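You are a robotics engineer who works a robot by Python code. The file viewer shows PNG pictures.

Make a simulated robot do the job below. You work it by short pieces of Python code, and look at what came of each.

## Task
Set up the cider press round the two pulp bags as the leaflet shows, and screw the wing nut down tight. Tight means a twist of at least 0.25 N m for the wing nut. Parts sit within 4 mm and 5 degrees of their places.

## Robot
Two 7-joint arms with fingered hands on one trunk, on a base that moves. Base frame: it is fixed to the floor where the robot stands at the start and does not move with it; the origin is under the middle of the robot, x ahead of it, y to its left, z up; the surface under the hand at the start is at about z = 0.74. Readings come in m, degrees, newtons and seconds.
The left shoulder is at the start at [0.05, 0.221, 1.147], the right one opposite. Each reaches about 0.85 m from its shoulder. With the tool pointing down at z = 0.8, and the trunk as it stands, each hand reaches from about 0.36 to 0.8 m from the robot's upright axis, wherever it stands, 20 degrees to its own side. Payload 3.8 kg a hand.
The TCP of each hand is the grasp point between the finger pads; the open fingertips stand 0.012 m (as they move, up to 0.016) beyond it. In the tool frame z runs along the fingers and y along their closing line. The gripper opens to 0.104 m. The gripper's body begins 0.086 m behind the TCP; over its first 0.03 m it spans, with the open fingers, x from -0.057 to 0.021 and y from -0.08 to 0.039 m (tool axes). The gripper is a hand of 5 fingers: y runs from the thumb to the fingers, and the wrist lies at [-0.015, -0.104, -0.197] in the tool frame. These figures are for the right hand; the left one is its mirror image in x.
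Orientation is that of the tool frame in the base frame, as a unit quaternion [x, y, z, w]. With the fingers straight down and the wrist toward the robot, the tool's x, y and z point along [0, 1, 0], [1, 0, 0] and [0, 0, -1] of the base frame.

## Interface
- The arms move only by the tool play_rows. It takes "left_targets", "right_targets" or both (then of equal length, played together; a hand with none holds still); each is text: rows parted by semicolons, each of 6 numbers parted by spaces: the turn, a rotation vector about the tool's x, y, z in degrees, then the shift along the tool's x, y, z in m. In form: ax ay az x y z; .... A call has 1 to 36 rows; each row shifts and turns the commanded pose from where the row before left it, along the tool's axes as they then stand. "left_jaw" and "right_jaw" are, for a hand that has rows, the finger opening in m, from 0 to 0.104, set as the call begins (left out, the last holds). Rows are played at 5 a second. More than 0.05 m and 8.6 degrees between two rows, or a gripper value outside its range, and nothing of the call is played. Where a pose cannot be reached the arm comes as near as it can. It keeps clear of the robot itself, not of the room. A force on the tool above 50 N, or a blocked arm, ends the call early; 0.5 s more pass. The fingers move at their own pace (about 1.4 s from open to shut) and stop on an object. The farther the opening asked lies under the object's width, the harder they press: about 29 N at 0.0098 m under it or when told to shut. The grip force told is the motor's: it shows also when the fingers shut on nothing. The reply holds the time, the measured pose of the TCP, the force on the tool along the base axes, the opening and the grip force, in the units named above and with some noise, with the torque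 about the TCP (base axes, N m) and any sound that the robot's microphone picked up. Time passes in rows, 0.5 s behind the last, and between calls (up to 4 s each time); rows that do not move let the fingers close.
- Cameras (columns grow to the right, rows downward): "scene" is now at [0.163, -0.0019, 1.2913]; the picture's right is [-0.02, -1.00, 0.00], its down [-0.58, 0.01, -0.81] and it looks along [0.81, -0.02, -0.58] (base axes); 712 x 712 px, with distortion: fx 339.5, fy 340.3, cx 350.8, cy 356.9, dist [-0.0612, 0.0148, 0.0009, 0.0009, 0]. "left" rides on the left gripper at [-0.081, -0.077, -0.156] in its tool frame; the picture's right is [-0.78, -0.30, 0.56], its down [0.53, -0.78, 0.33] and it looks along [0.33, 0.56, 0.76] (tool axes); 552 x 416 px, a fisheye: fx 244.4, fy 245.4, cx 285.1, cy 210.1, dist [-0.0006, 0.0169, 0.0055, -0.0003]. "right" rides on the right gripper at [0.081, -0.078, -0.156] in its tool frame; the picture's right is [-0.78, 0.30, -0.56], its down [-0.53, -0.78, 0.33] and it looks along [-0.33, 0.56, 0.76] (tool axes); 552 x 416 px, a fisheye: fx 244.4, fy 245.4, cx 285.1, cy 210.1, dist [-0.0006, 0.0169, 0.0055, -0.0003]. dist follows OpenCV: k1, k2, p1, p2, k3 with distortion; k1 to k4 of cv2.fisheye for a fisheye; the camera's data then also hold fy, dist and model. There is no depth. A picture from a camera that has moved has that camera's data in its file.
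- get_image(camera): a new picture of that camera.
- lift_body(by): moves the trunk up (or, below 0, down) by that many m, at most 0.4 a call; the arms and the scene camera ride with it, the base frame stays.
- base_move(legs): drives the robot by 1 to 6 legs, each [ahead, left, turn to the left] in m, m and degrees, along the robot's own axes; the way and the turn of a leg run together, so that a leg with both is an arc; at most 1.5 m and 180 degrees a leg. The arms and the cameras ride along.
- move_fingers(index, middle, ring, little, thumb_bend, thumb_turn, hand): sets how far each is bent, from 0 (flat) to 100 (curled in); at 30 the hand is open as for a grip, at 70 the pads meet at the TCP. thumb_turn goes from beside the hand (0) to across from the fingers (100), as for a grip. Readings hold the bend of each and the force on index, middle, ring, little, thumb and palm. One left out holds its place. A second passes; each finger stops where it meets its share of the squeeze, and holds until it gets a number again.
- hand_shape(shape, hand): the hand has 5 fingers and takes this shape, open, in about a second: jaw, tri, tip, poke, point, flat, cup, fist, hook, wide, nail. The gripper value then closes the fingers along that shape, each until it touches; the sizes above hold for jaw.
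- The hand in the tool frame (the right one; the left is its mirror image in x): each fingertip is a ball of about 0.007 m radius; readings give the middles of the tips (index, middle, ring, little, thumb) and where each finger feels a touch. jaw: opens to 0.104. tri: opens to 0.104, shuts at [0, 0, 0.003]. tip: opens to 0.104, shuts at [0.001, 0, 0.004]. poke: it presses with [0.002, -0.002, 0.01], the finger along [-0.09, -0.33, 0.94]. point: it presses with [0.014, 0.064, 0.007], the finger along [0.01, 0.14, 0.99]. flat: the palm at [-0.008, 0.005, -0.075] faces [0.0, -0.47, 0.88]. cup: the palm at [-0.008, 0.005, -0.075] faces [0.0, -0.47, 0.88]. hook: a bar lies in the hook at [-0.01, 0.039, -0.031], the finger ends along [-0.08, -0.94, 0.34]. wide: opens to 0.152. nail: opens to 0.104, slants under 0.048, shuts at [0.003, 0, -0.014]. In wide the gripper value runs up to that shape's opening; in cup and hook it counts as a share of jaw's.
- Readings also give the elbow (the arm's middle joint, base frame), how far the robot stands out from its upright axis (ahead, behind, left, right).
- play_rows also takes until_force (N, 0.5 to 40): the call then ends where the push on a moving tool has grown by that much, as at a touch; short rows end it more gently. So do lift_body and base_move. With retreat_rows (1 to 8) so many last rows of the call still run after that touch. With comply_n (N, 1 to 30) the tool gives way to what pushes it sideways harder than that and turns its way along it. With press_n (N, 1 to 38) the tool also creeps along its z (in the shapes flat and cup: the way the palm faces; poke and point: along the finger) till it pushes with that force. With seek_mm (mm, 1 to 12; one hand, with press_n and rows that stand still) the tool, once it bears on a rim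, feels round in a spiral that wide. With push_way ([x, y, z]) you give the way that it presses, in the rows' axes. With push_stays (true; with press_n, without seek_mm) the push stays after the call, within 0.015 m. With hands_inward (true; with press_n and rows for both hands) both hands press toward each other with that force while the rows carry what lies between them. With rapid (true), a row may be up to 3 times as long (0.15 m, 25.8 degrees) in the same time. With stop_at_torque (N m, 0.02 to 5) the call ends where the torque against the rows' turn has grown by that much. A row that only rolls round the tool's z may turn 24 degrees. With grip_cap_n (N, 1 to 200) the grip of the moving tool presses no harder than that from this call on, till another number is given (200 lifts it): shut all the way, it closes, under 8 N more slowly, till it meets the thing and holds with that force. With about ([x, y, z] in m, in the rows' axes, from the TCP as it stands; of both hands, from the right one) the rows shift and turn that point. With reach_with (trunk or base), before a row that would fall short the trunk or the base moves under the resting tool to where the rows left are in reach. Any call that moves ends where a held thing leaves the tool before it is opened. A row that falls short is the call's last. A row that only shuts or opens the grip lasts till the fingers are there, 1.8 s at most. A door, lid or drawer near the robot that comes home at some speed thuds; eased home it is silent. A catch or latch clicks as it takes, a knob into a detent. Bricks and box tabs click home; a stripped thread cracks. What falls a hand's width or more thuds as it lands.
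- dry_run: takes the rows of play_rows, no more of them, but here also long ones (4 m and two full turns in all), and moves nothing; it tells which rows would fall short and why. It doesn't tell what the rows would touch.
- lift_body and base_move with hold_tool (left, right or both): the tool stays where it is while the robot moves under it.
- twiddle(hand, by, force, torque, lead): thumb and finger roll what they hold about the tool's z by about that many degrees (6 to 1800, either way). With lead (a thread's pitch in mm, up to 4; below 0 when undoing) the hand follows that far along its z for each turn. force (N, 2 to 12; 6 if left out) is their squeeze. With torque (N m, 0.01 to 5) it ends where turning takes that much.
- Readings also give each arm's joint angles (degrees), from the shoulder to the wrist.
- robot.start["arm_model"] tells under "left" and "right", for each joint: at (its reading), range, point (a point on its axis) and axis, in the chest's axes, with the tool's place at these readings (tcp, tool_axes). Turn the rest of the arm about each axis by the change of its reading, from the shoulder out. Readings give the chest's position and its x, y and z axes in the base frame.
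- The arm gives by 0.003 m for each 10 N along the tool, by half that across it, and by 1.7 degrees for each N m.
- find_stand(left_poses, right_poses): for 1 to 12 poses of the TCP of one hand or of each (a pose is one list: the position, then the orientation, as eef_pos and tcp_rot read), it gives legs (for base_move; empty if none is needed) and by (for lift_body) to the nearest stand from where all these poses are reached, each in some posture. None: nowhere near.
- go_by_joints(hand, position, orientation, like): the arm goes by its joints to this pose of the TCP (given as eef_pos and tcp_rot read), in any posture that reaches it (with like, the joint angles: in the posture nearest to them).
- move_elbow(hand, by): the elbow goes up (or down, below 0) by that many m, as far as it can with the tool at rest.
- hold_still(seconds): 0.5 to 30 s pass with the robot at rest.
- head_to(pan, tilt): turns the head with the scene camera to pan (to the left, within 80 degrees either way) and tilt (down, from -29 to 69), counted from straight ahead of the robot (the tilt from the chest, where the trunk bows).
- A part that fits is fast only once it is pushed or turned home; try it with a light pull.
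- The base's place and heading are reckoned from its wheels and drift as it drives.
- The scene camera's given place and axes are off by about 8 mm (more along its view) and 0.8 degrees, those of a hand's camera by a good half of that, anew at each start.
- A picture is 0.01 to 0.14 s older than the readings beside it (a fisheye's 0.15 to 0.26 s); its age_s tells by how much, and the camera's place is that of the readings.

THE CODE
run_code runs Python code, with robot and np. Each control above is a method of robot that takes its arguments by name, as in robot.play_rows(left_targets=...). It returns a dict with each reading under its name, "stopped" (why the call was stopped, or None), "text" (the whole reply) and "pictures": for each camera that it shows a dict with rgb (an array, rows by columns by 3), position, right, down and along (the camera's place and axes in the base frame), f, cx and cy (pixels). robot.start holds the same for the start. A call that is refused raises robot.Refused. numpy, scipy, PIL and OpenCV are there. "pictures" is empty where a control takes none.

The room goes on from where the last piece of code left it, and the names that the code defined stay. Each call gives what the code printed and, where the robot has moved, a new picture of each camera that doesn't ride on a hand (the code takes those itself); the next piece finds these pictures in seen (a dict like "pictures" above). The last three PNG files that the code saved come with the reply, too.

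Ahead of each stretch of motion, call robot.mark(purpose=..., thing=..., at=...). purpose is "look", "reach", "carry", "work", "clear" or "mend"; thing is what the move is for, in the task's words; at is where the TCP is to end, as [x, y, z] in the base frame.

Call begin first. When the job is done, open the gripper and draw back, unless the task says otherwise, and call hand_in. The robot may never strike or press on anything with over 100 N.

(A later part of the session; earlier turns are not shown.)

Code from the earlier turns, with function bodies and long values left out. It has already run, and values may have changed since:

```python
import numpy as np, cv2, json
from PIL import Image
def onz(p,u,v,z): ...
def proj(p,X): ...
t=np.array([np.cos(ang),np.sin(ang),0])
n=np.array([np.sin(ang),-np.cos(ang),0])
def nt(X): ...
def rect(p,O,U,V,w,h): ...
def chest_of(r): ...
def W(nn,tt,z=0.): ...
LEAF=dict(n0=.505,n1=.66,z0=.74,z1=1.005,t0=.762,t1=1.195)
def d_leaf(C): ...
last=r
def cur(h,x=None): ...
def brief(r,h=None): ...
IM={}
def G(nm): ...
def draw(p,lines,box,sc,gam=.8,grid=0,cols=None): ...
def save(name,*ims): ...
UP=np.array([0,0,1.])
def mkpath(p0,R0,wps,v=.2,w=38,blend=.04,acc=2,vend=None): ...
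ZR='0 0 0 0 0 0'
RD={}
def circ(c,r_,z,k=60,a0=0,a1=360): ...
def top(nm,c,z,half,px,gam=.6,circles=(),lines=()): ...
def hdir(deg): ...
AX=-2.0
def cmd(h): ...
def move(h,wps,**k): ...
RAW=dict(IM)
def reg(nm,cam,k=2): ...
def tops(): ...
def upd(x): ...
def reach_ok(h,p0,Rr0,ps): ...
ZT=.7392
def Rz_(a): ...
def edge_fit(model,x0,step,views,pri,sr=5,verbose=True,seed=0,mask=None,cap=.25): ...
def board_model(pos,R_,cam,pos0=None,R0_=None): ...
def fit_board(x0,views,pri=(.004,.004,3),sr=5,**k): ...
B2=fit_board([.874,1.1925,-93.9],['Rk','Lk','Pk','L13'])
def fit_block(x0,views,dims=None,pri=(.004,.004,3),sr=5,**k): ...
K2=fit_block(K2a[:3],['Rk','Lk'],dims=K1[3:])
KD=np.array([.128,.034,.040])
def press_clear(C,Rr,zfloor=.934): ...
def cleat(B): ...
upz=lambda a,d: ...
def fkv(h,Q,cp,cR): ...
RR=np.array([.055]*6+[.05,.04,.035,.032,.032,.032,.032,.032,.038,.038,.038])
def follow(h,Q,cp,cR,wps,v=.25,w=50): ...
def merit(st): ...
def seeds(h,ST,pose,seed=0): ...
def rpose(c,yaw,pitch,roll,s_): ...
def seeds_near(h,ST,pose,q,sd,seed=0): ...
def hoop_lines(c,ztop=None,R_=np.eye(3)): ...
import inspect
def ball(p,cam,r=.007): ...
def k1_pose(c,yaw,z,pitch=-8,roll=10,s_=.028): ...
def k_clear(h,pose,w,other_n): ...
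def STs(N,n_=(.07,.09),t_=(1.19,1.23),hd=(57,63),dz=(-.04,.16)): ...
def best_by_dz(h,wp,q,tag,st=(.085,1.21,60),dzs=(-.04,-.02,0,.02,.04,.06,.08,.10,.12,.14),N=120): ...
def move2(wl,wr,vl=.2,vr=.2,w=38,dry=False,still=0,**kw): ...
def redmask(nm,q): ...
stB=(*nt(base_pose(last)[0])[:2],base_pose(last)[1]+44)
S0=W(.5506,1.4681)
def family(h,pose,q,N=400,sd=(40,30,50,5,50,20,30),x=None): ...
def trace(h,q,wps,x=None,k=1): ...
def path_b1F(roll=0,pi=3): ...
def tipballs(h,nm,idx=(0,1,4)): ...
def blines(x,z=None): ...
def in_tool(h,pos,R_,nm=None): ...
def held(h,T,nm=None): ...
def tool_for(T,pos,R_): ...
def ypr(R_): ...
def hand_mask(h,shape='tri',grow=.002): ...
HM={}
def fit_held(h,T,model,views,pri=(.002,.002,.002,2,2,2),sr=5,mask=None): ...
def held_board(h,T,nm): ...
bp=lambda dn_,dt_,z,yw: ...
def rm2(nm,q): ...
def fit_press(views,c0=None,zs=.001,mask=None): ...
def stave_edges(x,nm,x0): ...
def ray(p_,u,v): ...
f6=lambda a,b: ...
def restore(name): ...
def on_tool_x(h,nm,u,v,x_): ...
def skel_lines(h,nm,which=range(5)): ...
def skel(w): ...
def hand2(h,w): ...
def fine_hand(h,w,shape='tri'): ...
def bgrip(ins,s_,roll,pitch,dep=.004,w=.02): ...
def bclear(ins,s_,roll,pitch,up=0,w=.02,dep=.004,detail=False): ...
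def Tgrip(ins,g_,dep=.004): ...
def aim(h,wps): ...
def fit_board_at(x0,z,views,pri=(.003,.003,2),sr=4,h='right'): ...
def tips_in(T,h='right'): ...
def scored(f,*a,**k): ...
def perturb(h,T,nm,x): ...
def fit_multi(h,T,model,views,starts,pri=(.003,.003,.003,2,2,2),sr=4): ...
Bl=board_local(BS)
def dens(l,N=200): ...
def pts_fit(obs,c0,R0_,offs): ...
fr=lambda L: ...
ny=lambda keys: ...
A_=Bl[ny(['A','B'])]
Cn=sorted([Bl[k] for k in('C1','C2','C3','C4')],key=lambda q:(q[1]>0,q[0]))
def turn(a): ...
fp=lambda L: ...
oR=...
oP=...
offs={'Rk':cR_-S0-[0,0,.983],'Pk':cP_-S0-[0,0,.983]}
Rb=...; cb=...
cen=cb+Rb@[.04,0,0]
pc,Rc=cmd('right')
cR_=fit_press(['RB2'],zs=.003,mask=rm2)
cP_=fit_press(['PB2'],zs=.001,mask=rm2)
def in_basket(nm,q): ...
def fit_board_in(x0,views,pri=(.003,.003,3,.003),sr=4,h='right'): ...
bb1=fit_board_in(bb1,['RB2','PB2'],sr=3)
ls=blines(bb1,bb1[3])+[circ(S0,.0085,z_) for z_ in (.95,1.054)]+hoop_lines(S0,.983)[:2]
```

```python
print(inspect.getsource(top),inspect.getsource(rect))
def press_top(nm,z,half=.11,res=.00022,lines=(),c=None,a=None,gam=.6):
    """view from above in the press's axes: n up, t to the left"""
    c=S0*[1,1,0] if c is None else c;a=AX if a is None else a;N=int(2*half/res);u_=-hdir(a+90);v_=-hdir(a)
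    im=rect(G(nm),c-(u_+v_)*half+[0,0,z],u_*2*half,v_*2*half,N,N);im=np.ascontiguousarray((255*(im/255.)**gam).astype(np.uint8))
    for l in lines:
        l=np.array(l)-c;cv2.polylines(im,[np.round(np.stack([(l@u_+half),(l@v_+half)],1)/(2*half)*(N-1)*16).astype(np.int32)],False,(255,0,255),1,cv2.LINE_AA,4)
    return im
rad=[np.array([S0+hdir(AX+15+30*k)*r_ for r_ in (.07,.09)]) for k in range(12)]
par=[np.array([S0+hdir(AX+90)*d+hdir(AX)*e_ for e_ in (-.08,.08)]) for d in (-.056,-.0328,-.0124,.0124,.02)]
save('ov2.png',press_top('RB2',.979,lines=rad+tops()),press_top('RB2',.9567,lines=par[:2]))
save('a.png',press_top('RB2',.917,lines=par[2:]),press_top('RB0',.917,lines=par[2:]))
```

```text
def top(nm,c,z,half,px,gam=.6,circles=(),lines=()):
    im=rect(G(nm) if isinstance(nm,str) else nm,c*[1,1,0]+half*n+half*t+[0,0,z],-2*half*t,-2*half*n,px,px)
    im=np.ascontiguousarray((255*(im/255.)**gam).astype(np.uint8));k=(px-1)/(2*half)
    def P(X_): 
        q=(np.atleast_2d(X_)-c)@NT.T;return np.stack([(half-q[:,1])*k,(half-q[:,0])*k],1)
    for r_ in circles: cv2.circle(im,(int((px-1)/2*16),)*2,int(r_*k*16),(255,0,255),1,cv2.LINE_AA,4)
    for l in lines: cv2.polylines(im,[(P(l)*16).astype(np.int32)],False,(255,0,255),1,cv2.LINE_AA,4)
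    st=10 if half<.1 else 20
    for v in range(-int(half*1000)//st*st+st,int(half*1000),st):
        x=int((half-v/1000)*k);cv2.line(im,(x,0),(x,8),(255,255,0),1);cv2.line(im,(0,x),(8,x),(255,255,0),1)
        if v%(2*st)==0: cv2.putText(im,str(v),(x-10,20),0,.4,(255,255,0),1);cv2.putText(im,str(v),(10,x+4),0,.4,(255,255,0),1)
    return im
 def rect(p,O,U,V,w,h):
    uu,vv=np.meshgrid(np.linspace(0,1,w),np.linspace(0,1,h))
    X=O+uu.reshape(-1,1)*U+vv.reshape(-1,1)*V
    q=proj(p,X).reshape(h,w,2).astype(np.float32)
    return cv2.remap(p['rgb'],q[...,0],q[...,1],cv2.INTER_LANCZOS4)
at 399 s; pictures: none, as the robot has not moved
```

View /workdir/runs/start0/ov2.png

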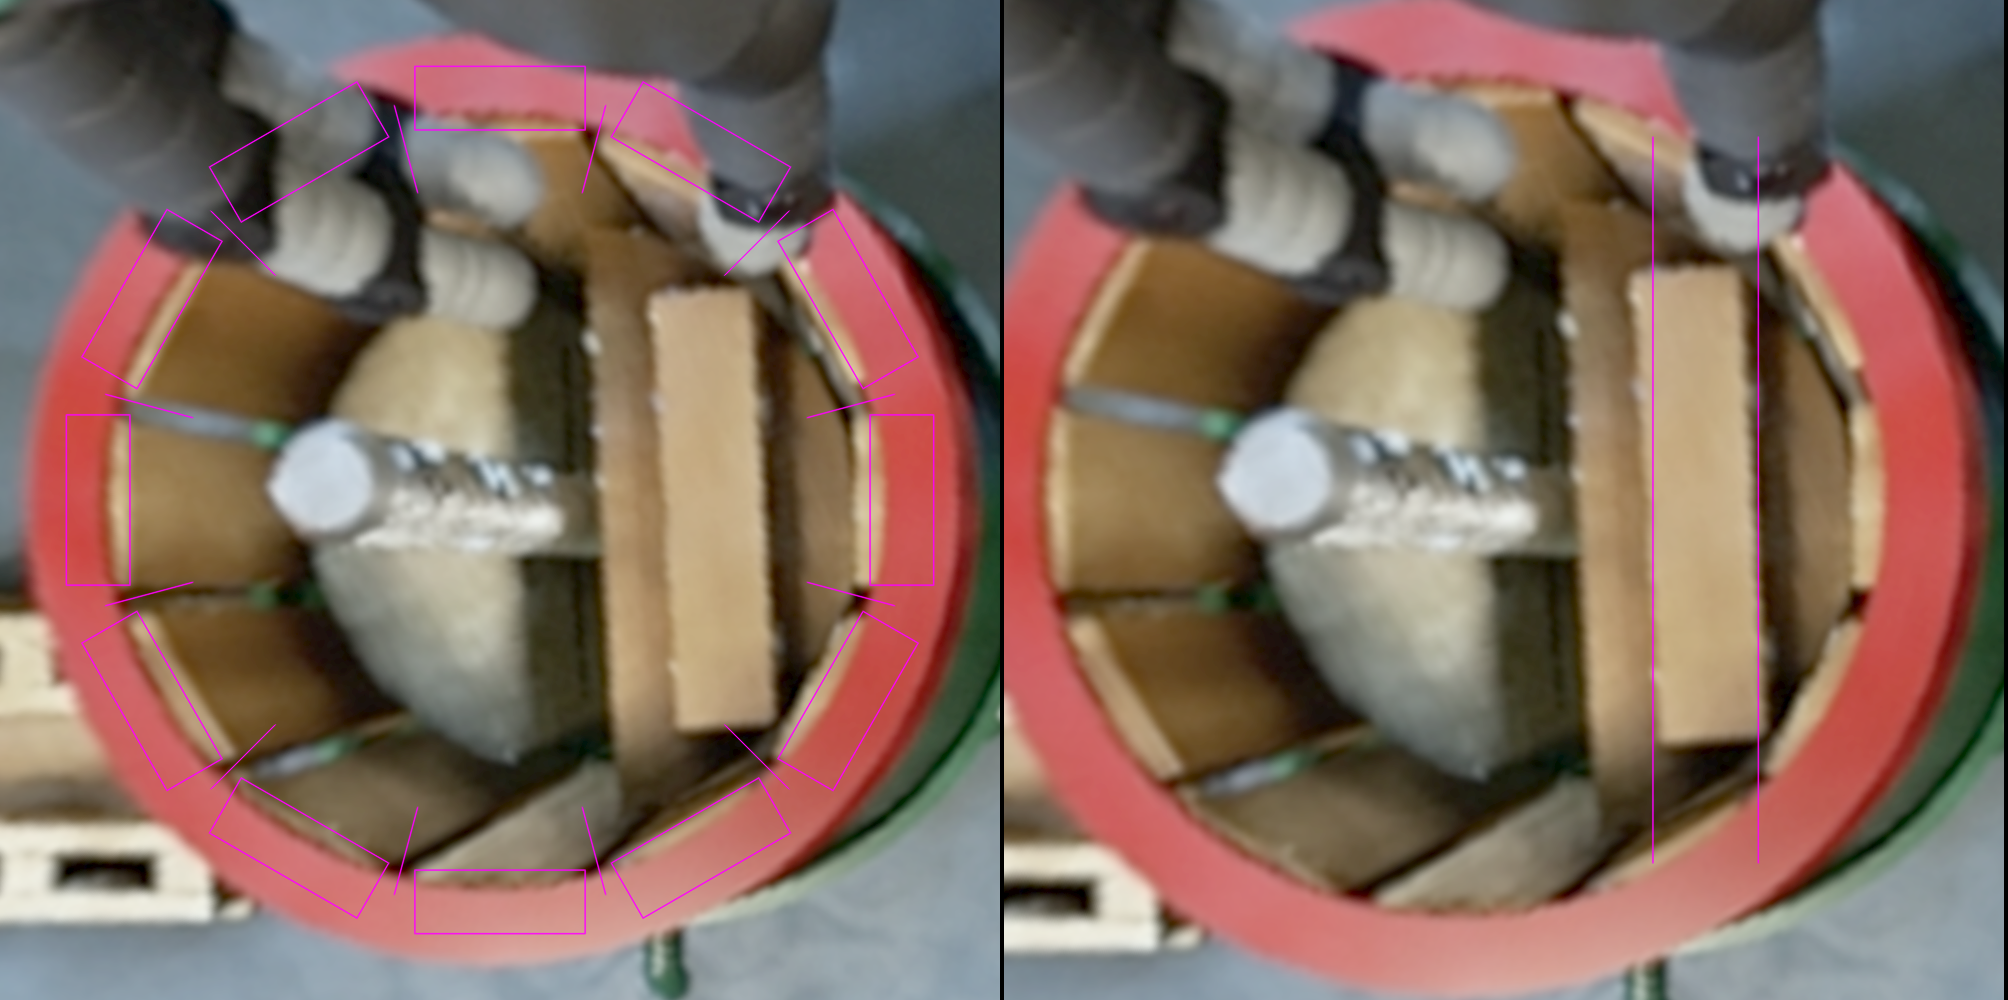

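View /workdir/runs/start0/a.png

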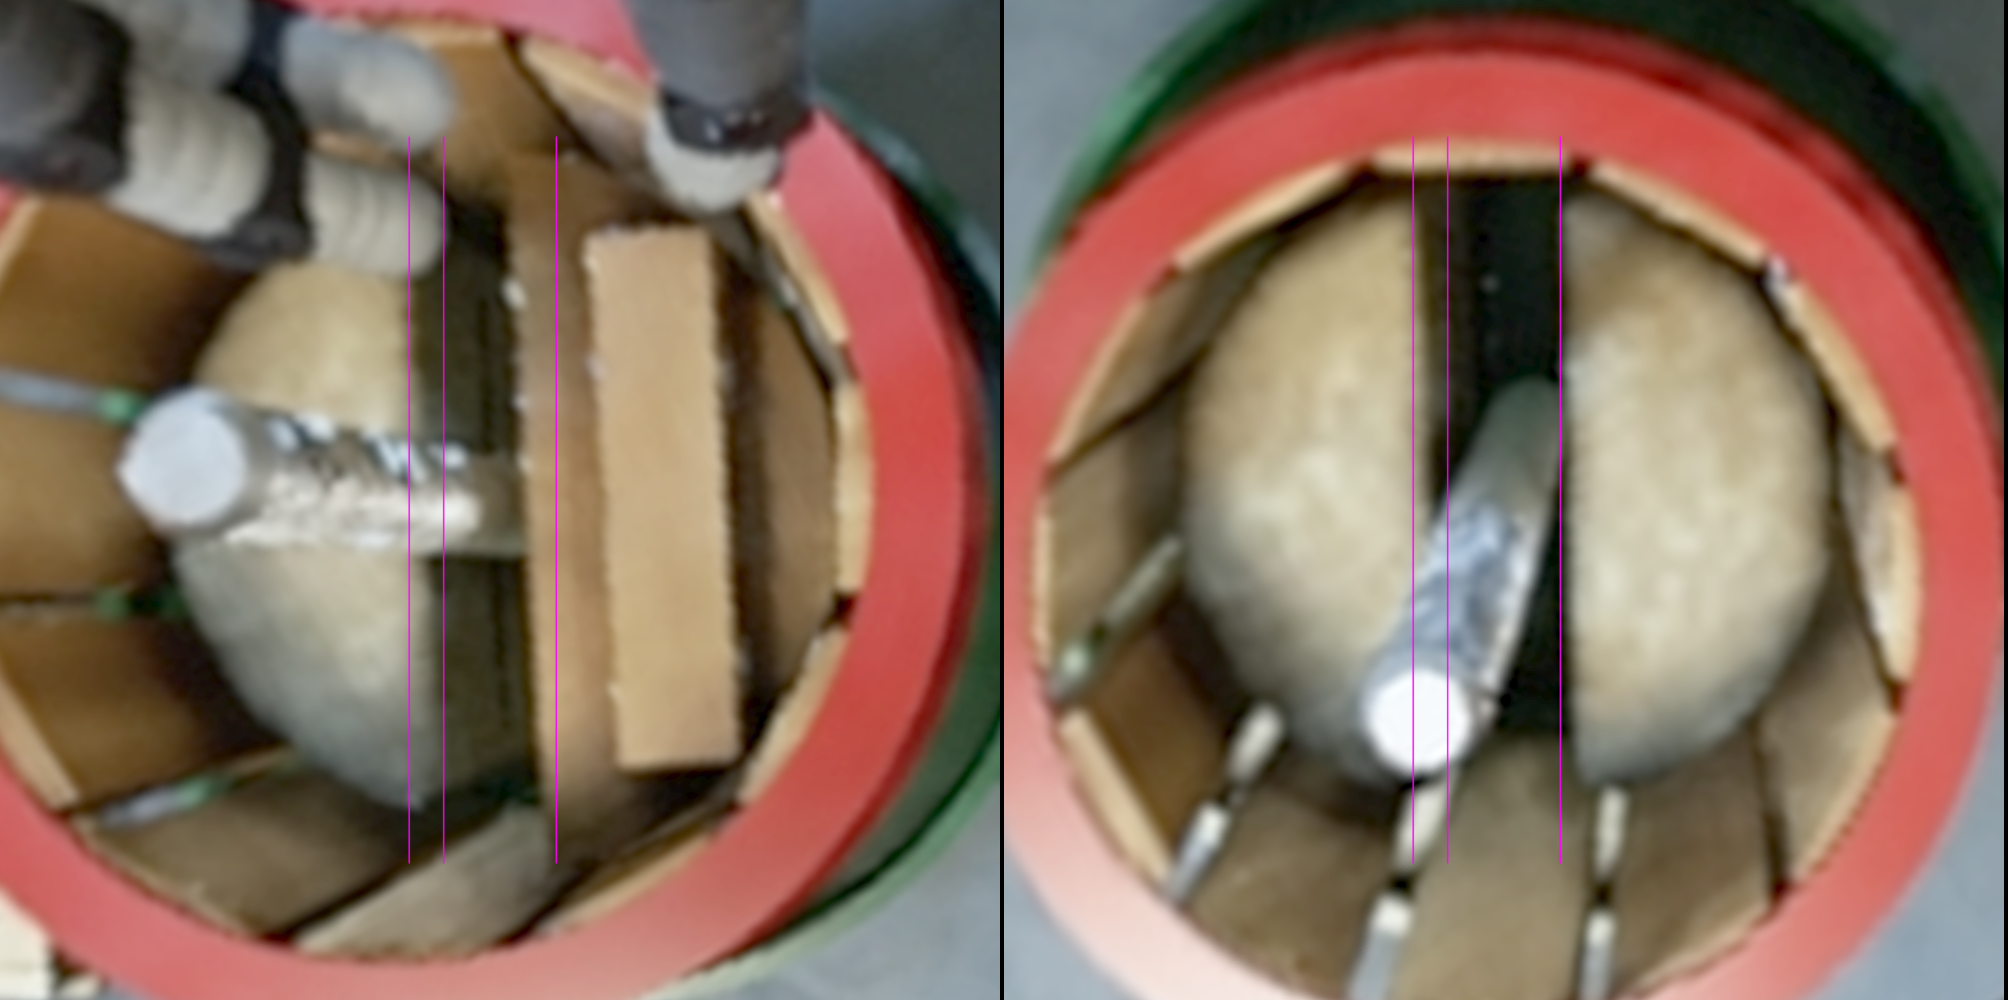

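```python
S0=W(.5503,1.4688);sp=S0.copy()
b2=fit_board(B2,['PB2'],sr=4,mask=lambda nm,q:q[0]<470);print(B2)
for v_ in ('RB0','RB1','RB2'): print(v_,proj(G(v_),cleat(B2)+[0,0,.77]))
def b2path(ins,g_,sgn=1):
    T=Tgrip(ins,g_);P=lambda nn,tt,z,yw_:tool_for(T,W(nn,tt,z)-hdir(yw_)*.0444,Rz_(yw_))
    c=nt(cleat(B2));y0=B2[2];y1=AX+90 if sgn>0 else AX-270;d=nt(S0+hdir(y1)*.0444)
    return [P(c[0],c[1],ZT+.05,y0),P(c[0],c[1],ZT,y0),P(c[0],c[1],ZT+.05,y0),P(.82,1.30,.90,y0+(y1-y0)*.3),P(.72,1.47,1.03,y0+(y1-y0)*.75),P(d[0],d[1]+.005,1.0,y1),P(d[0],d[1],.917,y1),P(d[0],d[1],1.04,y1)]
def any_by_dz(h,wp,tag,dzs,N=500,k=2):
    print(tag)
    for dz in dzs:
        S_,Q0,cp,cR=seeds(h,[(*stB,dz)]*N,wp[0])
        if not len(S_): print('  ',dz,None);continue
        Q,s2=follow(h,Q0,cp,cR,wp);m=merit(s2);i=m.argmax();print('  ',dz,round(float(m[i]),3),Q0[i].round().tolist(),Q[i].round().tolist(),{k_:round(float(v_[i]),3) for k_,v_ in s2.items() if k_ not in('table',)})
any_by_dz('right',b2path('t',(.016,9,16)),'t',(-.007,.03,.06))
any_by_dz('right',b2path('f',(.025,11,-11),-1),'f cw',(-.007,.05,.1,.14))
any_by_dz('right',b2path('f',(.025,11,-11),1),'f ccw',(-.007,.05,.1))
```

```text
edge_fit ['PB2'] [  0.8742   1.1983 -92.5404] score 33.2 of 96
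[  0.8695   1.1961 -93.9324]
RB0 [[184.6158 428.8256]]
RB1 [[202.9167 461.5625]]
RB2 [[311.622  419.1715]]
t
   -0.007 0.025 [101.0, 64.0, -129.0, 54.0, 75.0, -99.0, 147.0] [143.0, 84.0, -121.0, 114.0, 106.0, -47.0, 3.0] {'err': 0.0, 'leaf': 0.025, 'press': 0.043, 'mg': 13.349, 'dq': 13.039}
   0.03 0.038 [82.0, 59.0, -112.0, 44.0, 70.0, -97.0, 145.0] [119.0, 84.0, -105.0, 114.0, 103.0, -43.0, 2.0] {'err': 0.0, 'leaf': 0.038, 'press': 0.043, 'mg': 15.489, 'dq': 16.199}
   0.06 -0.165 [49.0, 31.0, 24.0, 30.0, -48.0, -98.0, 118.0] [29.0, 31.0, 11.0, 113.0, 60.0, -90.0, -9.0] {'err': 0.011, 'leaf': 0.055, 'press': 0.044, 'mg': 13.52, 'dq': 22.545}
f cw
   -0.007 None
   0.05 None
   0.1 None
   0.14 None
f ccw
   -0.007 None
   0.05 None
   0.1 None
at 399 s; pictures: none, as the robot has not moved
```

```python
print(LEAF,RR)
def lk(h,q,cp,cR):
    T_,RT,pts,axs=fkv(h,np.array([q],float),cp[None],cR[None]);u=np.linspace(0,1,6)[None,:,None];v=np.linspace(0,1,10)[None,1:,None]
    return np.concatenate([pts[:,[1]]*(1-u)+pts[:,[3]]*u,pts[:,[3]]*(1-v)+pts[:,[5]]*v,pts[:,[5]]+axs[:,[5]]*.035,pts[:,[5]]-axs[:,[5]]*.035],1)[0]
C=lk('right',RD['PB2']['right_joint angles'],*chest_of(RD['PB2']))
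ls=[ball(c_,G('PB2')['position'],r_) for c_,r_ in zip(C[3:],RR[3:])]+[[W(LEAF['n1'],LEAF['t1'],LEAF['z1'])],[W(LEAF['n0'],LEAF['t1'],LEAF['z0'])]]+blines(b2)
Image.fromarray(draw(G('PB2'),ls,(260,0,712,470),2.5)).save('b.png')
P2=b2path('t',(.016,9,16))
for dz in (-.007,.02,.035,.05):
    S_,Q0,cp,cR=seeds_near('right',[(*stB,dz)]*150,P2[1],[75,58,-90,45,55,-95,145],[25,15,45,5,30,10,10]);o=np.argsort(-Q0[:,2]);print('dz',dz,len(o))
    for i in o[::max(1,len(o)//7)]:
        C=lk('right',Q0[i],cp[i],cR[i]);d=d_leaf(C)-RR;print('   ',Q0[i].round(),'elbow',nt(C[5]).round(3),'leaf %.3f'%d.min(),d.argmin(),nt(C[d.argmin()]).round(3))
C,Rr,nmz=hand2('right',.05);d=d_leaf(C@P2[1][1].T+P2[1][0])-Rr;print('hand',d.min(),nmz[d.argmin()])
```

```text
{'n0': np.float64(0.5247832634591632), 'n1': np.float64(0.6749503821875436), 'z0': 0.74, 'z1': 1.003, 't0': np.float64(0.7462152977070905), 't1': np.float64(1.1675654597388978)} [0.055 0.055 0.055 0.055 0.055 0.055 0.05  0.04  0.035 0.032 0.032 0.032 0.032 0.032 0.038 0.038 0.038]
dz -0.007 150
    [  41.   38.    8.   46.  -24. -108.  118.] elbow [0.524 1.172 0.964] leaf 0.019 8 [0.623 1.218 0.952]
    [  57.   60.  -60.   46.   39. -106.  140.] elbow [0.565 1.134 1.037] leaf -0.003 8 [0.65  1.193 1.001]
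    [  64.   61.  -74.   45.   48. -103.  142.] elbow [0.57  1.136 1.051] leaf -0.000 8 [0.653 1.194 1.01 ]
    [  68.   62.  -83.   45.   53. -102.  143.] elbow [0.572 1.138 1.059] leaf 0.002 8 [0.655 1.196 1.015]
    [  73.   62.  -92.   45.   58. -100.  145.] elbow [0.574 1.141 1.067] leaf 0.004 8 [0.656 1.198 1.02 ]
    [  80.   61. -106.   45.   66.  -98.  146.] elbow [0.577 1.148 1.078] leaf 0.011 8 [0.658 1.202 1.028]
    [  86.   60. -119.   45.   74.  -95.  147.] elbow [0.579 1.155 1.089] leaf 0.018 8 [0.659 1.207 1.035]
    [  93.   57. -135.   45.   85.  -91.  148.] elbow [0.58  1.168 1.102] leaf 0.030 8 [0.66  1.216 1.044]
dz 0.02 150
    [  45.   36.    7.   34.  -26. -102.  121.] elbow [0.525 1.187 1.003] leaf 0.034 8 [0.623 1.228 0.978]
    [  57.   53.  -62.   34.   37. -100.  138.] elbow [0.555 1.16  1.052] leaf 0.018 8 [0.644 1.21  1.011]
    [ 62.  54. -75.  34.  47. -99. 140.] elbow [0.559 1.162 1.062] leaf 0.019 8 [0.646 1.211 1.018]
    [ 66.  54. -84.  34.  54. -97. 141.] elbow [0.561 1.164 1.069] leaf 0.021 8 [0.648 1.213 1.022]
    [ 69.  54. -92.  34.  59. -96. 142.] elbow [0.563 1.166 1.074] leaf 0.023 8 [0.649 1.214 1.026]
    [  73.   54. -105.   34.   68.  -94.  143.] elbow [0.565 1.171 1.083] leaf 0.027 8 [0.65  1.218 1.031]
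    [  78.   53. -117.   34.   77.  -91.  144.] elbow [0.567 1.178 1.09 ] leaf 0.033 8 [0.651 1.222 1.036]
    [  83.   51. -134.   34.   90.  -88.  144.] elbow [0.567 1.188 1.099] leaf 0.041 8 [0.652 1.229 1.042]
dz 0.035 150
    [ 51.  36.   5.  23. -28. -97. 124.] elbow [0.529 1.202 1.036] leaf 0.046 8 [0.626 1.238 1.   ]
    [ 59.  47. -64.  23.  37. -96. 136.] elbow [0.546 1.186 1.062] leaf 0.037 8 [0.638 1.228 1.017]
    [ 62.  48. -76.  23.  47. -95. 137.] elbow [0.549 1.187 1.067] leaf 0.038 8 [0.639 1.228 1.021]
    [ 64.  48. -85.  23.  54. -93. 138.] elbow [0.55  1.189 1.071] leaf 0.039 8 [0.64  1.229 1.023]
    [ 67.  48. -93.  23.  61. -92. 139.] elbow [0.551 1.19  1.074] leaf 0.040 8 [0.641 1.23  1.025]
    [  69.   48. -104.   23.   70.  -91.  140.] elbow [0.552 1.193 1.078] leaf 0.042 8 [0.642 1.232 1.028]
    [  72.   47. -116.   23.   80.  -89.  140.] elbow [0.553 1.197 1.083] leaf 0.045 8 [0.642 1.235 1.031]
    [  76.   45. -132.   23.   93.  -86.  140.] elbow [0.553 1.203 1.087] leaf 0.049 8 [0.642 1.239 1.034]
dz 0.05 0
hand 0.1620447892273057 palm
at 399 s; pictures: b.png
```

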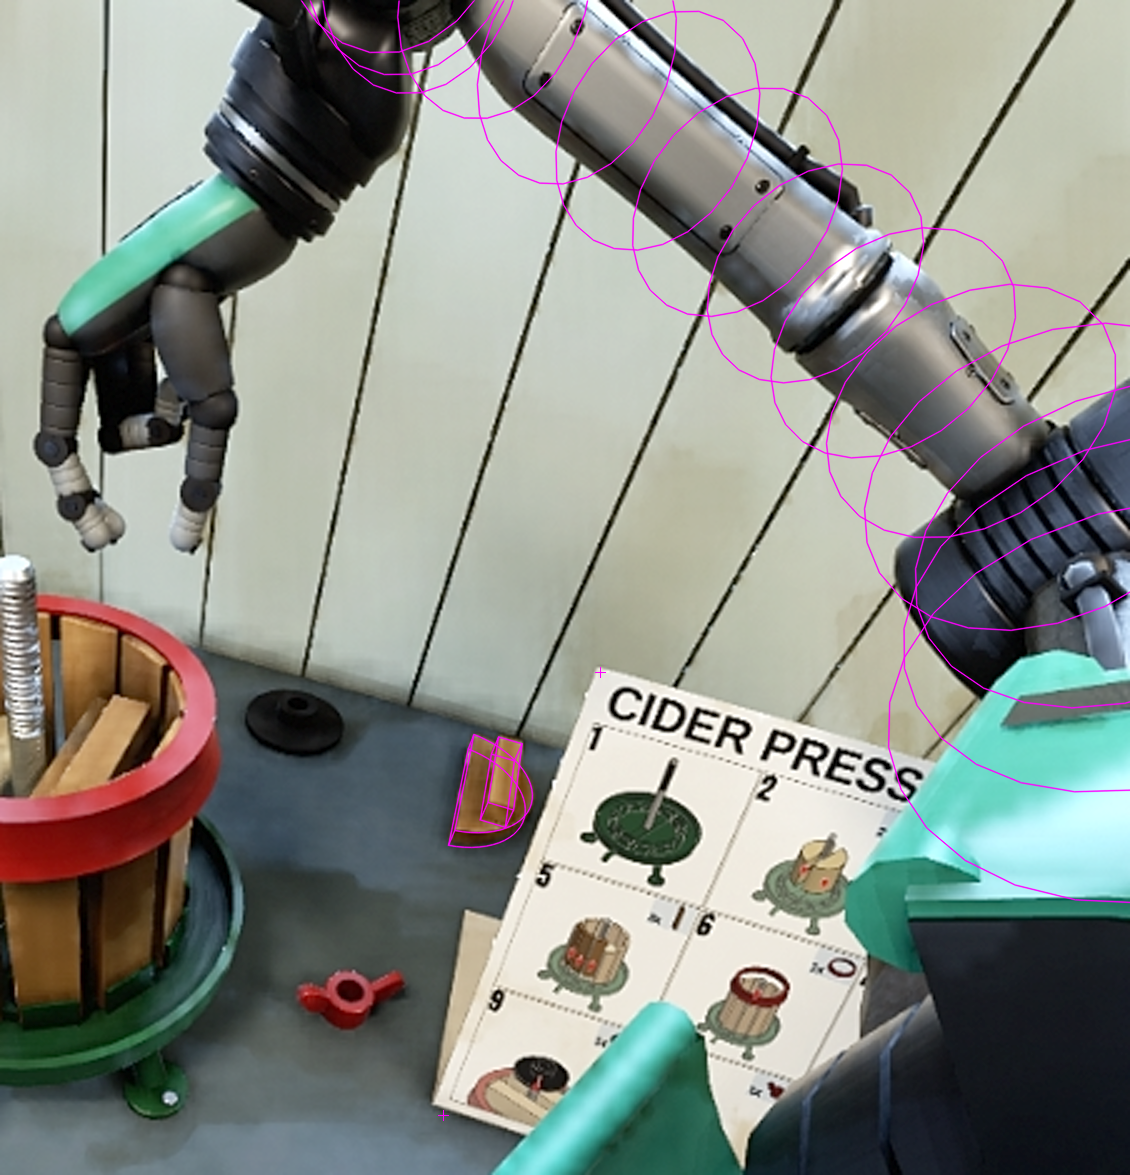

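```python
B2=b2.copy();GT=(.016,9,16);P2=b2path('t',GT)
robot.mark(purpose='reach',thing='half-board 2',at=[float(v) for v in P2[1][0]])
upd(robot.lift_body(by=.035));brief(last,'right');print(nt(np.array(last['right_elbow'])))
reg('PB3','scene');reg('RB3','right')
tr=[rpose(W(.70,1.36,1.08),20,8,8,0),rpose(W(.83,1.24,.95),-50,14,9,0)]
q=trace('right',last['right_joint angles'],[cur('right')]+tr+P2)
```

```text
t 400.3 stopped None base [0.0748 1.2169] 58.1 chest [0.9022, 0.8219, 1.1771]
right nt [0.587  1.4188 1.1052] F [0.3, -1.3, 1.0] M [0.01, 0.0, -0.03] w 0.0268 g 0.0 [0.0, 0.1, 0.0, 0.0, 0.1, 0.0] q [71.5, 76.2, -38.0, 103.6, 101.3, -91.6, 3.3]
[0.5712 1.0626 1.1573]
[0.7  1.36 1.08] [ 61. 104. -43. 124.  65. -69.  71.] {'err': 0.0, 'leaf': 0.142, 'press': 0.215, 'table': 0.321, 'mg': 20.336, 'dq': 10.367}
[0.83 1.24 0.95] [  51.   82.  -50.   95.   35. -104.  119.] {'err': 0.0, 'leaf': 0.098, 'press': 0.093, 'table': 0.258, 'mg': 10.924, 'dq': 8.999}
[0.855 1.155 0.821] [  54.   58.  -52.   44.   31. -107.  135.] {'err': 0.0, 'leaf': 0.016, 'press': 0.082, 'table': 0.127, 'mg': 5.424, 'dq': 15.849}
[0.855 1.155 0.771] [ 56.  49. -54.  29.  29. -99. 135.] {'err': 0.0, 'leaf': 0.024, 'press': 0.128, 'table': 0.077, 'mg': 16.147, 'dq': 14.905}
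[0.855 1.155 0.821] [  54.   58.  -52.   44.   31. -108.  135.] {'err': 0.0, 'leaf': 0.016, 'press': 0.144, 'table': 0.127, 'mg': 7.486, 'dq': 14.902}
[0.809 1.287 0.932] [  50.   79.  -52.  100.   30. -101.  118.] {'err': 0.0, 'leaf': 0.021, 'press': 0.042, 'table': 0.145, 'mg': 5.61, 'dq': 15.538}
[0.731 1.457 1.062] [ 58.  89. -44. 110.  62. -52.  50.] {'err': 0.0, 'leaf': 0.108, 'press': 0.061, 'table': 0.248, 'mg': 18.42, 'dq': 13.037}
[0.569 1.517 1.032] [ 57.  82. -45. 114.  94. -44.   3.] {'err': 0.0, 'leaf': 0.13, 'press': 0.133, 'table': 0.304, 'mg': 29.437, 'dq': 10.363}
[0.569 1.512 0.949] [ 49.  82. -51. 113.  91. -32.  -1.] {'err': 0.0, 'leaf': 0.123, 'press': 0.08, 'table': 0.272, 'mg': 29.693, 'dq': 6.404}
[0.569 1.512 1.072] [ 60.  82. -42. 114.  97. -50.   4.] {'err': 0.0, 'leaf': 0.13, 'press': 0.104, 'table': 0.303, 'mg': 29.227, 'dq': 6.686}
at 400 s; pictures: scene
```

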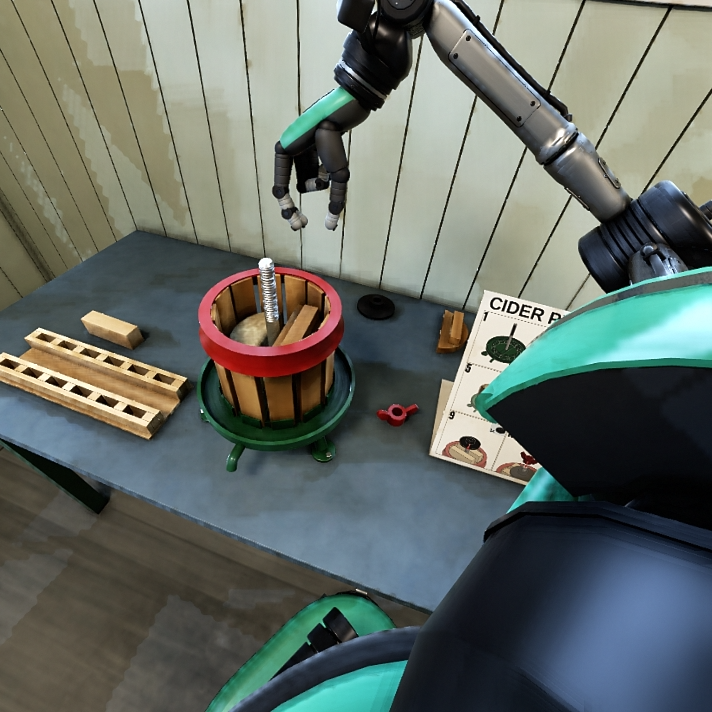

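```python
Q0,cp,cR,el=family('right',cur('right'),[120,85,-95,104,105,-78,3],sd=(25,8,25,2,8,8,8),N=100)
Q1,s1=follow('right',Q0,cp,cR,[cur('right')]+tr+P2);o=np.argsort(-Q0[:,2])
for i in o[::8]: print(Q0[i].round(),'el',nt(el[i]).round(3),[round(float(s1[k][i]),3) for k in('leaf','press','mg','err')])
```

```text
[ 69.  75. -35. 103. 100. -92.   3.] el [0.571 1.067 1.152] [0.014, 0.041, 4.687, 0.0]
[ 96.  80. -66. 103. 106. -86.   2.] el [0.568 1.052 1.183] [0.023, 0.043, 10.067, 0.0]
[100.  80. -71. 103. 107. -85.   2.] el [0.567 1.05  1.187] [0.025, 0.043, 10.887, 0.0]
[107.  81. -78. 103. 108. -84.   1.] el [0.566 1.049 1.192] [0.028, 0.043, 11.806, 0.0]
[110.  81. -82. 103. 108. -84.   1.] el [0.566 1.048 1.195] [0.03, 0.043, 12.304, 0.0]
[112.  81. -85. 103. 109. -84.   1.] el [0.566 1.047 1.196] [0.031, 0.043, 12.592, 0.0]
[116.  81. -89. 103. 109. -83.   1.] el [0.565 1.046 1.199] [0.033, 0.044, 13.133, 0.0]
[123.  81. -96. 103. 110. -82.   1.] el [0.564 1.045 1.204] [0.037, 0.044, 14.22, 0.0]
[126.  81. -99. 103. 111. -82.   0.] el [0.564 1.044 1.206] [0.038, 0.044, 14.549, 0.0]
[ 131.   80. -105.  103.  111.  -81.    0.] el [0.563 1.043 1.209] [0.041, 0.045, 15.161, 0.0]
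[ 135.   80. -109.  103.  112.  -80.   -0.] el [0.562 1.042 1.212] [0.043, 0.045, 13.729, 0.0]
[ 139.   80. -114.  103.  113.  -80.   -0.] el [0.561 1.041 1.216] [0.045, 0.045, 8.49, 0.0]
[ 148.   79. -124.  103.  114.  -78.   -1.] el [0.559 1.039 1.224] [0.049, 0.046, 1.0, 0.003]
at 400 s; pictures: none, as the robot has not moved
```

```python
upd(robot.move_elbow(hand='right',by=.052));brief(last,'right');print(nt(np.array(last['right_elbow'])))
wps=tr+[upz(P2[1],.06)]
pc,Rc=cmd('right');ps=mkpath(pc,Rc,wps+[P2[1]],.2,40);print(len(ps),reach_ok('right',pc,Rc,ps[:36])[:250])
q=trace('right',last['right_joint angles'],[cur('right')]+wps+[P2[1]])
C,Rr,nmz=hand2('right',.05)
print([ (round(min(press_clear(C@R_.T+p_-S0,Rr)[0].min(),press_clear(C@R_.T+p_-S0,Rr)[1].min()),3),round((d_leaf(C@R_.T+p_)-Rr).min(),3),round(1.04-((C@R_.T+p_)@n+Rr).max(),3)) for p_,R_ in ps[::2]])
```

```text
t 402.4 stopped None base [0.0748 1.2169] 58.1 chest [0.8995, 0.821, 1.1817]
right nt [0.586  1.4169 1.1051] F [-0.3, 0.3, -0.8] M [0.06, -0.06, -0.05] w 0.0268 g 0.0 [0.0, 0.0, 0.0, 0.0, 0.0, 0.0] q [106.7, 80.8, -79.3, 103.7, 107.8, -83.6, 1.2]
[0.5638 1.044  1.1939]
27 every row is in reach
right fingertips at the last pose, as now bent (base frame): [[1.408, 0.216, 0.775], [1.397, 0.228, 0.773], [1.411, 0.275, 0.818], [1.406, 0.287, 0.822], [1.434, 0.25, 0.763]]
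[0.7  1.36 1.08] [103.  99. -82. 123.  60. -76.  67.] {'err': 0.0, 'leaf': 0.168, 'press': 0.214, 'table': 0.333, 'mg': 20.57, 'dq': 9.282}
[0.83 1.24 0.95] [  91.   83.  -95.   94.   41. -101.  124.] {'err': 0.0, 'leaf': 0.11, 'press': 0.094, 'table': 0.258, 'mg': 14.303, 'dq': 8.378}
[0.855 1.155 0.831] [  77.   61.  -98.   44.   60. -101.  142.] {'err': 0.0, 'leaf': 0.043, 'press': 0.084, 'table': 0.139, 'mg': 11.985, 'dq': 15.535}
[0.855 1.155 0.771] [ 68.  49. -98.  24.  63. -92. 139.] {'err': 0.0, 'leaf': 0.033, 'press': 0.122, 'table': 0.078, 'mg': 18.37, 'dq': 12.373}
[(np.float64(0.046), np.float64(0.248), np.float64(0.37)), (np.float64(0.066), np.float64(0.232), np.float64(0.352)), (np.float64(0.097), np.float64(0.216), np.float64(0.331)), (np.float64(0.102), np.float64(0.203), np.float64(0.316)), (np.float64(0.103), np.float64(0.191), np.float64(0.295)), (np.float64(0.104), np.float64(0.165), np.float64(0.268)), (np.float64(0.114), np.float64(0.134), np.float64(0.243)), (np.float64(0.133), np.float64(0.113), np.float64(0.221)), (np.float64(0.141), np.float64(0.105), np.float64(0.197)), (np.float64(0.129), np.float64(0.098), np.float64(0.177)), (np.float64(0.121), np.float64(0.096), np.float64(0.168)), (np.float64(0.14), np.float64(0.114), np.float64(0.123)), (np.float64(0.171), np.float64(0.147), np.float64(0.093)), (np.float64(0.173), np.float64(0.166), np.float64(0.091))]
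at 402 s; pictures: scene
```

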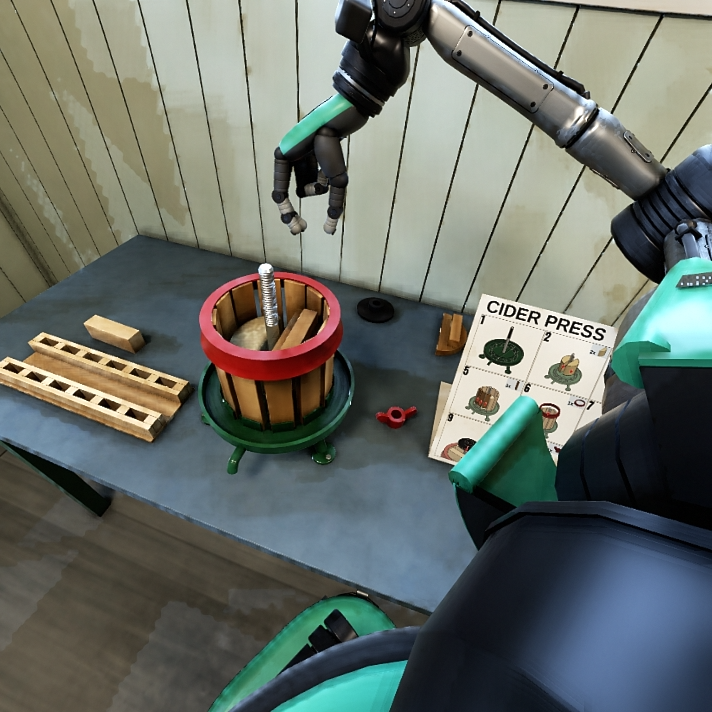

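```python
GT=(.016,9,12);P2=b2path('t',GT)
move('right',tr+[upz(P2[1],.05)],jaw=.044,v=.2,w=40,still=1)
reg('Rk','right');reg('Pk','scene');HM.clear()
b2=fit_board(B2,['Rk'],pri=(.006,.006,3),sr=9,mask=hand_mask('right'));b2=fit_board(b2,['Rk'],sr=4,mask=hand_mask('right'))
C=lk('right',last['right_joint angles'],*chest_of(last));print('leaf',(d_leaf(C)-RR).min())
Image.fromarray(draw(G('Rk'),blines(b2)+tipballs('right','Rk'),(0,0,552,416),2.5)).save('b.png')
```

```text
t 407.7 stopped None base [0.0747 1.2168] 58.1 chest [0.9016, 0.8214, 1.1784]
right nt [0.8556 1.1539 0.8219] F [-0.8, -0.2, -0.7] M [0.04, 0.0, -0.02] w 0.0404 g 0.1 [0.0, 0.1, 0.0, 0.0, 0.0, 0.0] q [75.8, 64.4, -95.5, 48.9, 61.2, -98.4, 143.5]
  * right joints allow a turn about the tool's z of [20.0, -130.0]
   off target mm [ 0.2 -0.9 -0.8] deg 0.23
edge_fit ['Rk'] [  0.8795   1.1957 -94.0462] score 80.6 of 224
edge_fit ['Rk'] [  0.8798   1.1956 -94.3149] score 83.1 of 226
leaf 0.034992688002039696
at 408 s; pictures: scene, b.png
```

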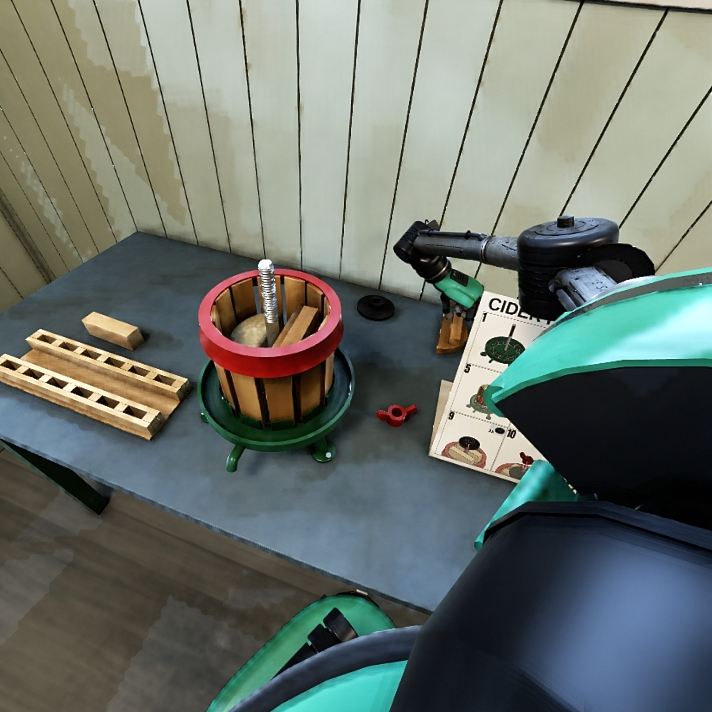

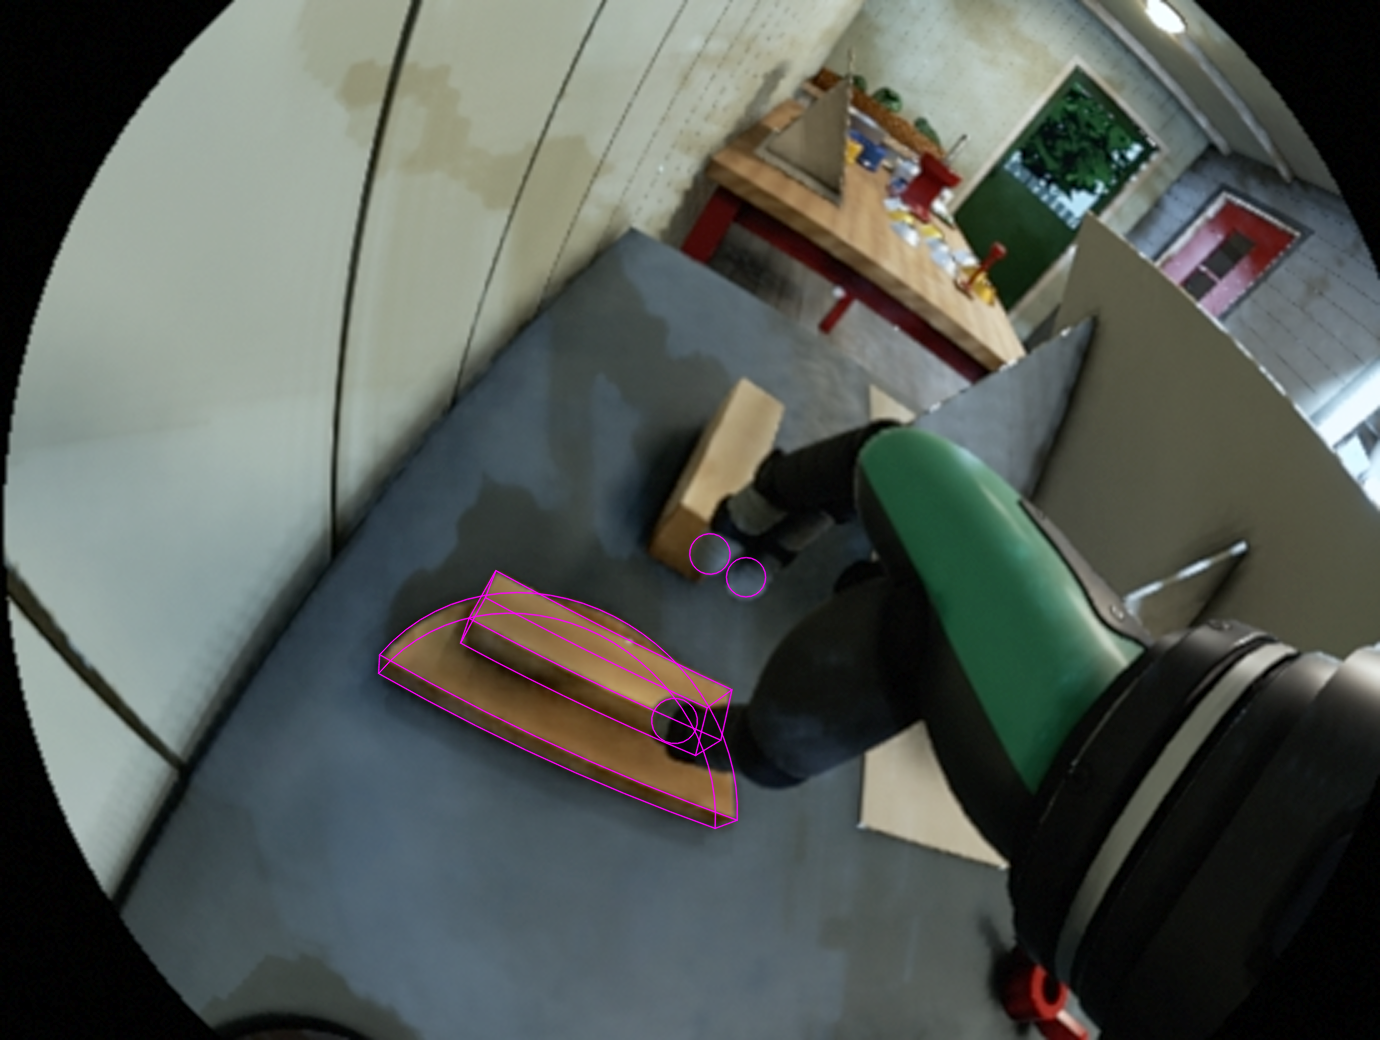

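```python
def fit_board_z(x0,views,pri=(.003,.003,2,.004),sr=4,h='right'):
    HM.clear();return edge_fit(lambda x,nm,x0:board_model(W(x[0],x[1],x[3]),Rz_(x[2]),G(nm)['position'],W(x0[0],x0[1],x0[3]),Rz_(x0[2])),x0,[.001,.001,1,.001],views,pri,sr,mask=hand_mask(h))
zt=float(ZT[0]) if np.ndim(ZT) else float(ZT)
bz=fit_board_z([*b2,zt],['Rk']);bz=fit_board_z(bz,['Rk'],sr=3)
RAW['RB4'],IM['RB4'],RD['RB4']=RAW['Rk'],IM['Rk'],RD['Rk']
k2=fit_block(np.array(K2)+[.004,.003,0],['RB4'],KD,pri=(.006,.006,3),sr=7,mask=hand_mask('right'))
TT=Tgrip('t',GT)
g2=tool_for(TT,W((bz[0]+b2[0])/2,(bz[1]+b2[1])/2,(bz[3]+zt)/2),Rz_(bz[2]))
pc,Rc=cmd('right');w_=aim('right',[upz(g2,.02),upz(g2,.001)]);print(reach_ok('right',pc,Rc,mkpath(pc,Rc,w_,.08))[:200]);trace('right',last['right_joint angles'],[cur('right'),g2])
```

```text
edge_fit ['Rk'] [  0.8789   1.1945 -94.334    0.7368] score 83.5 of 226
edge_fit ['Rk'] [  0.8789   1.1945 -94.334    0.7368] score 83.6 of 225
edge_fit ['RB4'] [ 0.8371  0.9989 -7.5681] score 17.2 of 51
every row is in reach
right fingertips at the last pose, as now bent (base frame): [[1.403, 0.207, 0.777], [1.392, 0.219, 0.774], [1.411, 0.269, 0.821], [1.406, 0.28, 0.825], [1.442, 0.25, 0.764]]
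[0.859 1.152 0.771] [ 69.  54. -96.  31.  64. -91. 141.] {'err': 0.0, 'leaf': 0.023, 'press': 0.143, 'table': 0.09, 'mg': 19.941, 'dq': 10.604}
at 408 s; pictures: scene
```

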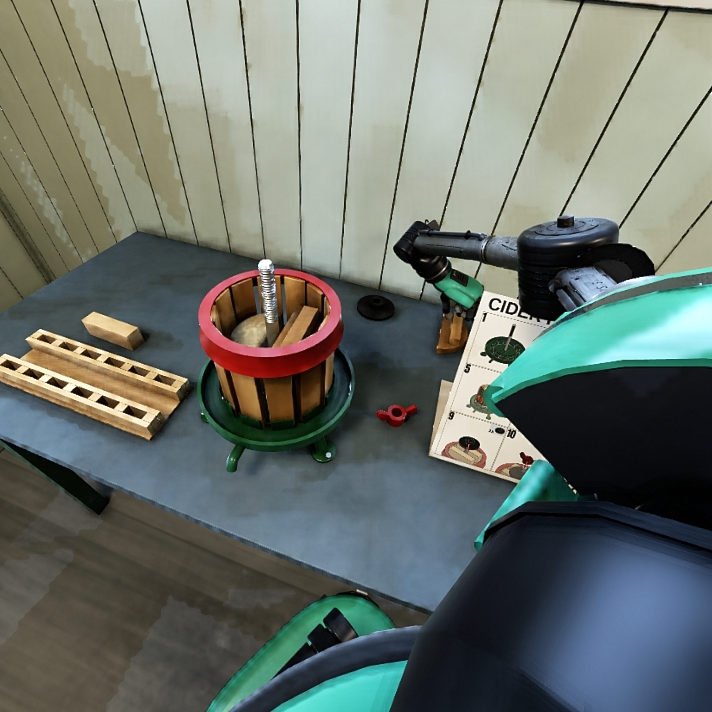

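```python
move('right',w_[:1],v=.08,acc=1,quiet=True)
move('right',aim('right',[upz(g2,.0005)]),v=.025,acc=1,until_force=3,still=1)
reg('Rk','right')
bz2=fit_board_z(bz,['Rk']);bz2=fit_board_z(bz2,['Rk'],sr=3)
T_=in_tool('right',W(bz2[0],bz2[1],bz2[3]),Rz_(bz2[2]));print(tips_in(T_))
C=lk('right',last['right_joint angles'],*chest_of(last));print('leaf',(d_leaf(C)-RR).min())
Image.fromarray(draw(G('Rk'),blines(bz2,bz2[3])+tipballs('right','Rk'),(130,150,380,370),4,gam=.6)).save('b.png')
```

```text
t 410.3 stopped stopped in row 6 (right hand): the force on the tool changed by as much as was asked; the commanded pose now lies on the row's line, as far along as the tool got base [0.0748 1.2167] 58.1 chest [0.9018, 0.8213, 1.1783]
right nt [0.8601 1.1531 0.7764] F [-0.6, -1.0, -0.4] M [0.04, 0.04, 0.03] w 0.0428 g 0.0 [0.1, 0.0, 0.0, 0.0, 0.1, 0.0] q [69.7, 55.8, -94.2, 34.5, 62.9, -92.4, 141.8]
  * right joints allow a turn about the tool's z of [0.0, -130.0]
  * stopped in row 6 (right hand) the force on the tool changed by as much as was asked; the commanded pose now lies on the row's line, as far along as the tool got
   off target mm [0.5 0.3 4.5] deg 0.47
edge_fit ['Rk'] [  0.8787   1.1981 -93.0542   0.7379] score 68.1 of 219
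edge_fit ['Rk'] [  0.8786   1.1986 -92.6484   0.7388] score 78.7 of 231
[[ 0.0757 -0.009   0.0408]
 [ 0.0755 -0.0252  0.0383]
 [ 0.0172 -0.0136  0.0289]]
leaf 0.021560100928378845
at 410 s; pictures: scene, b.png
```

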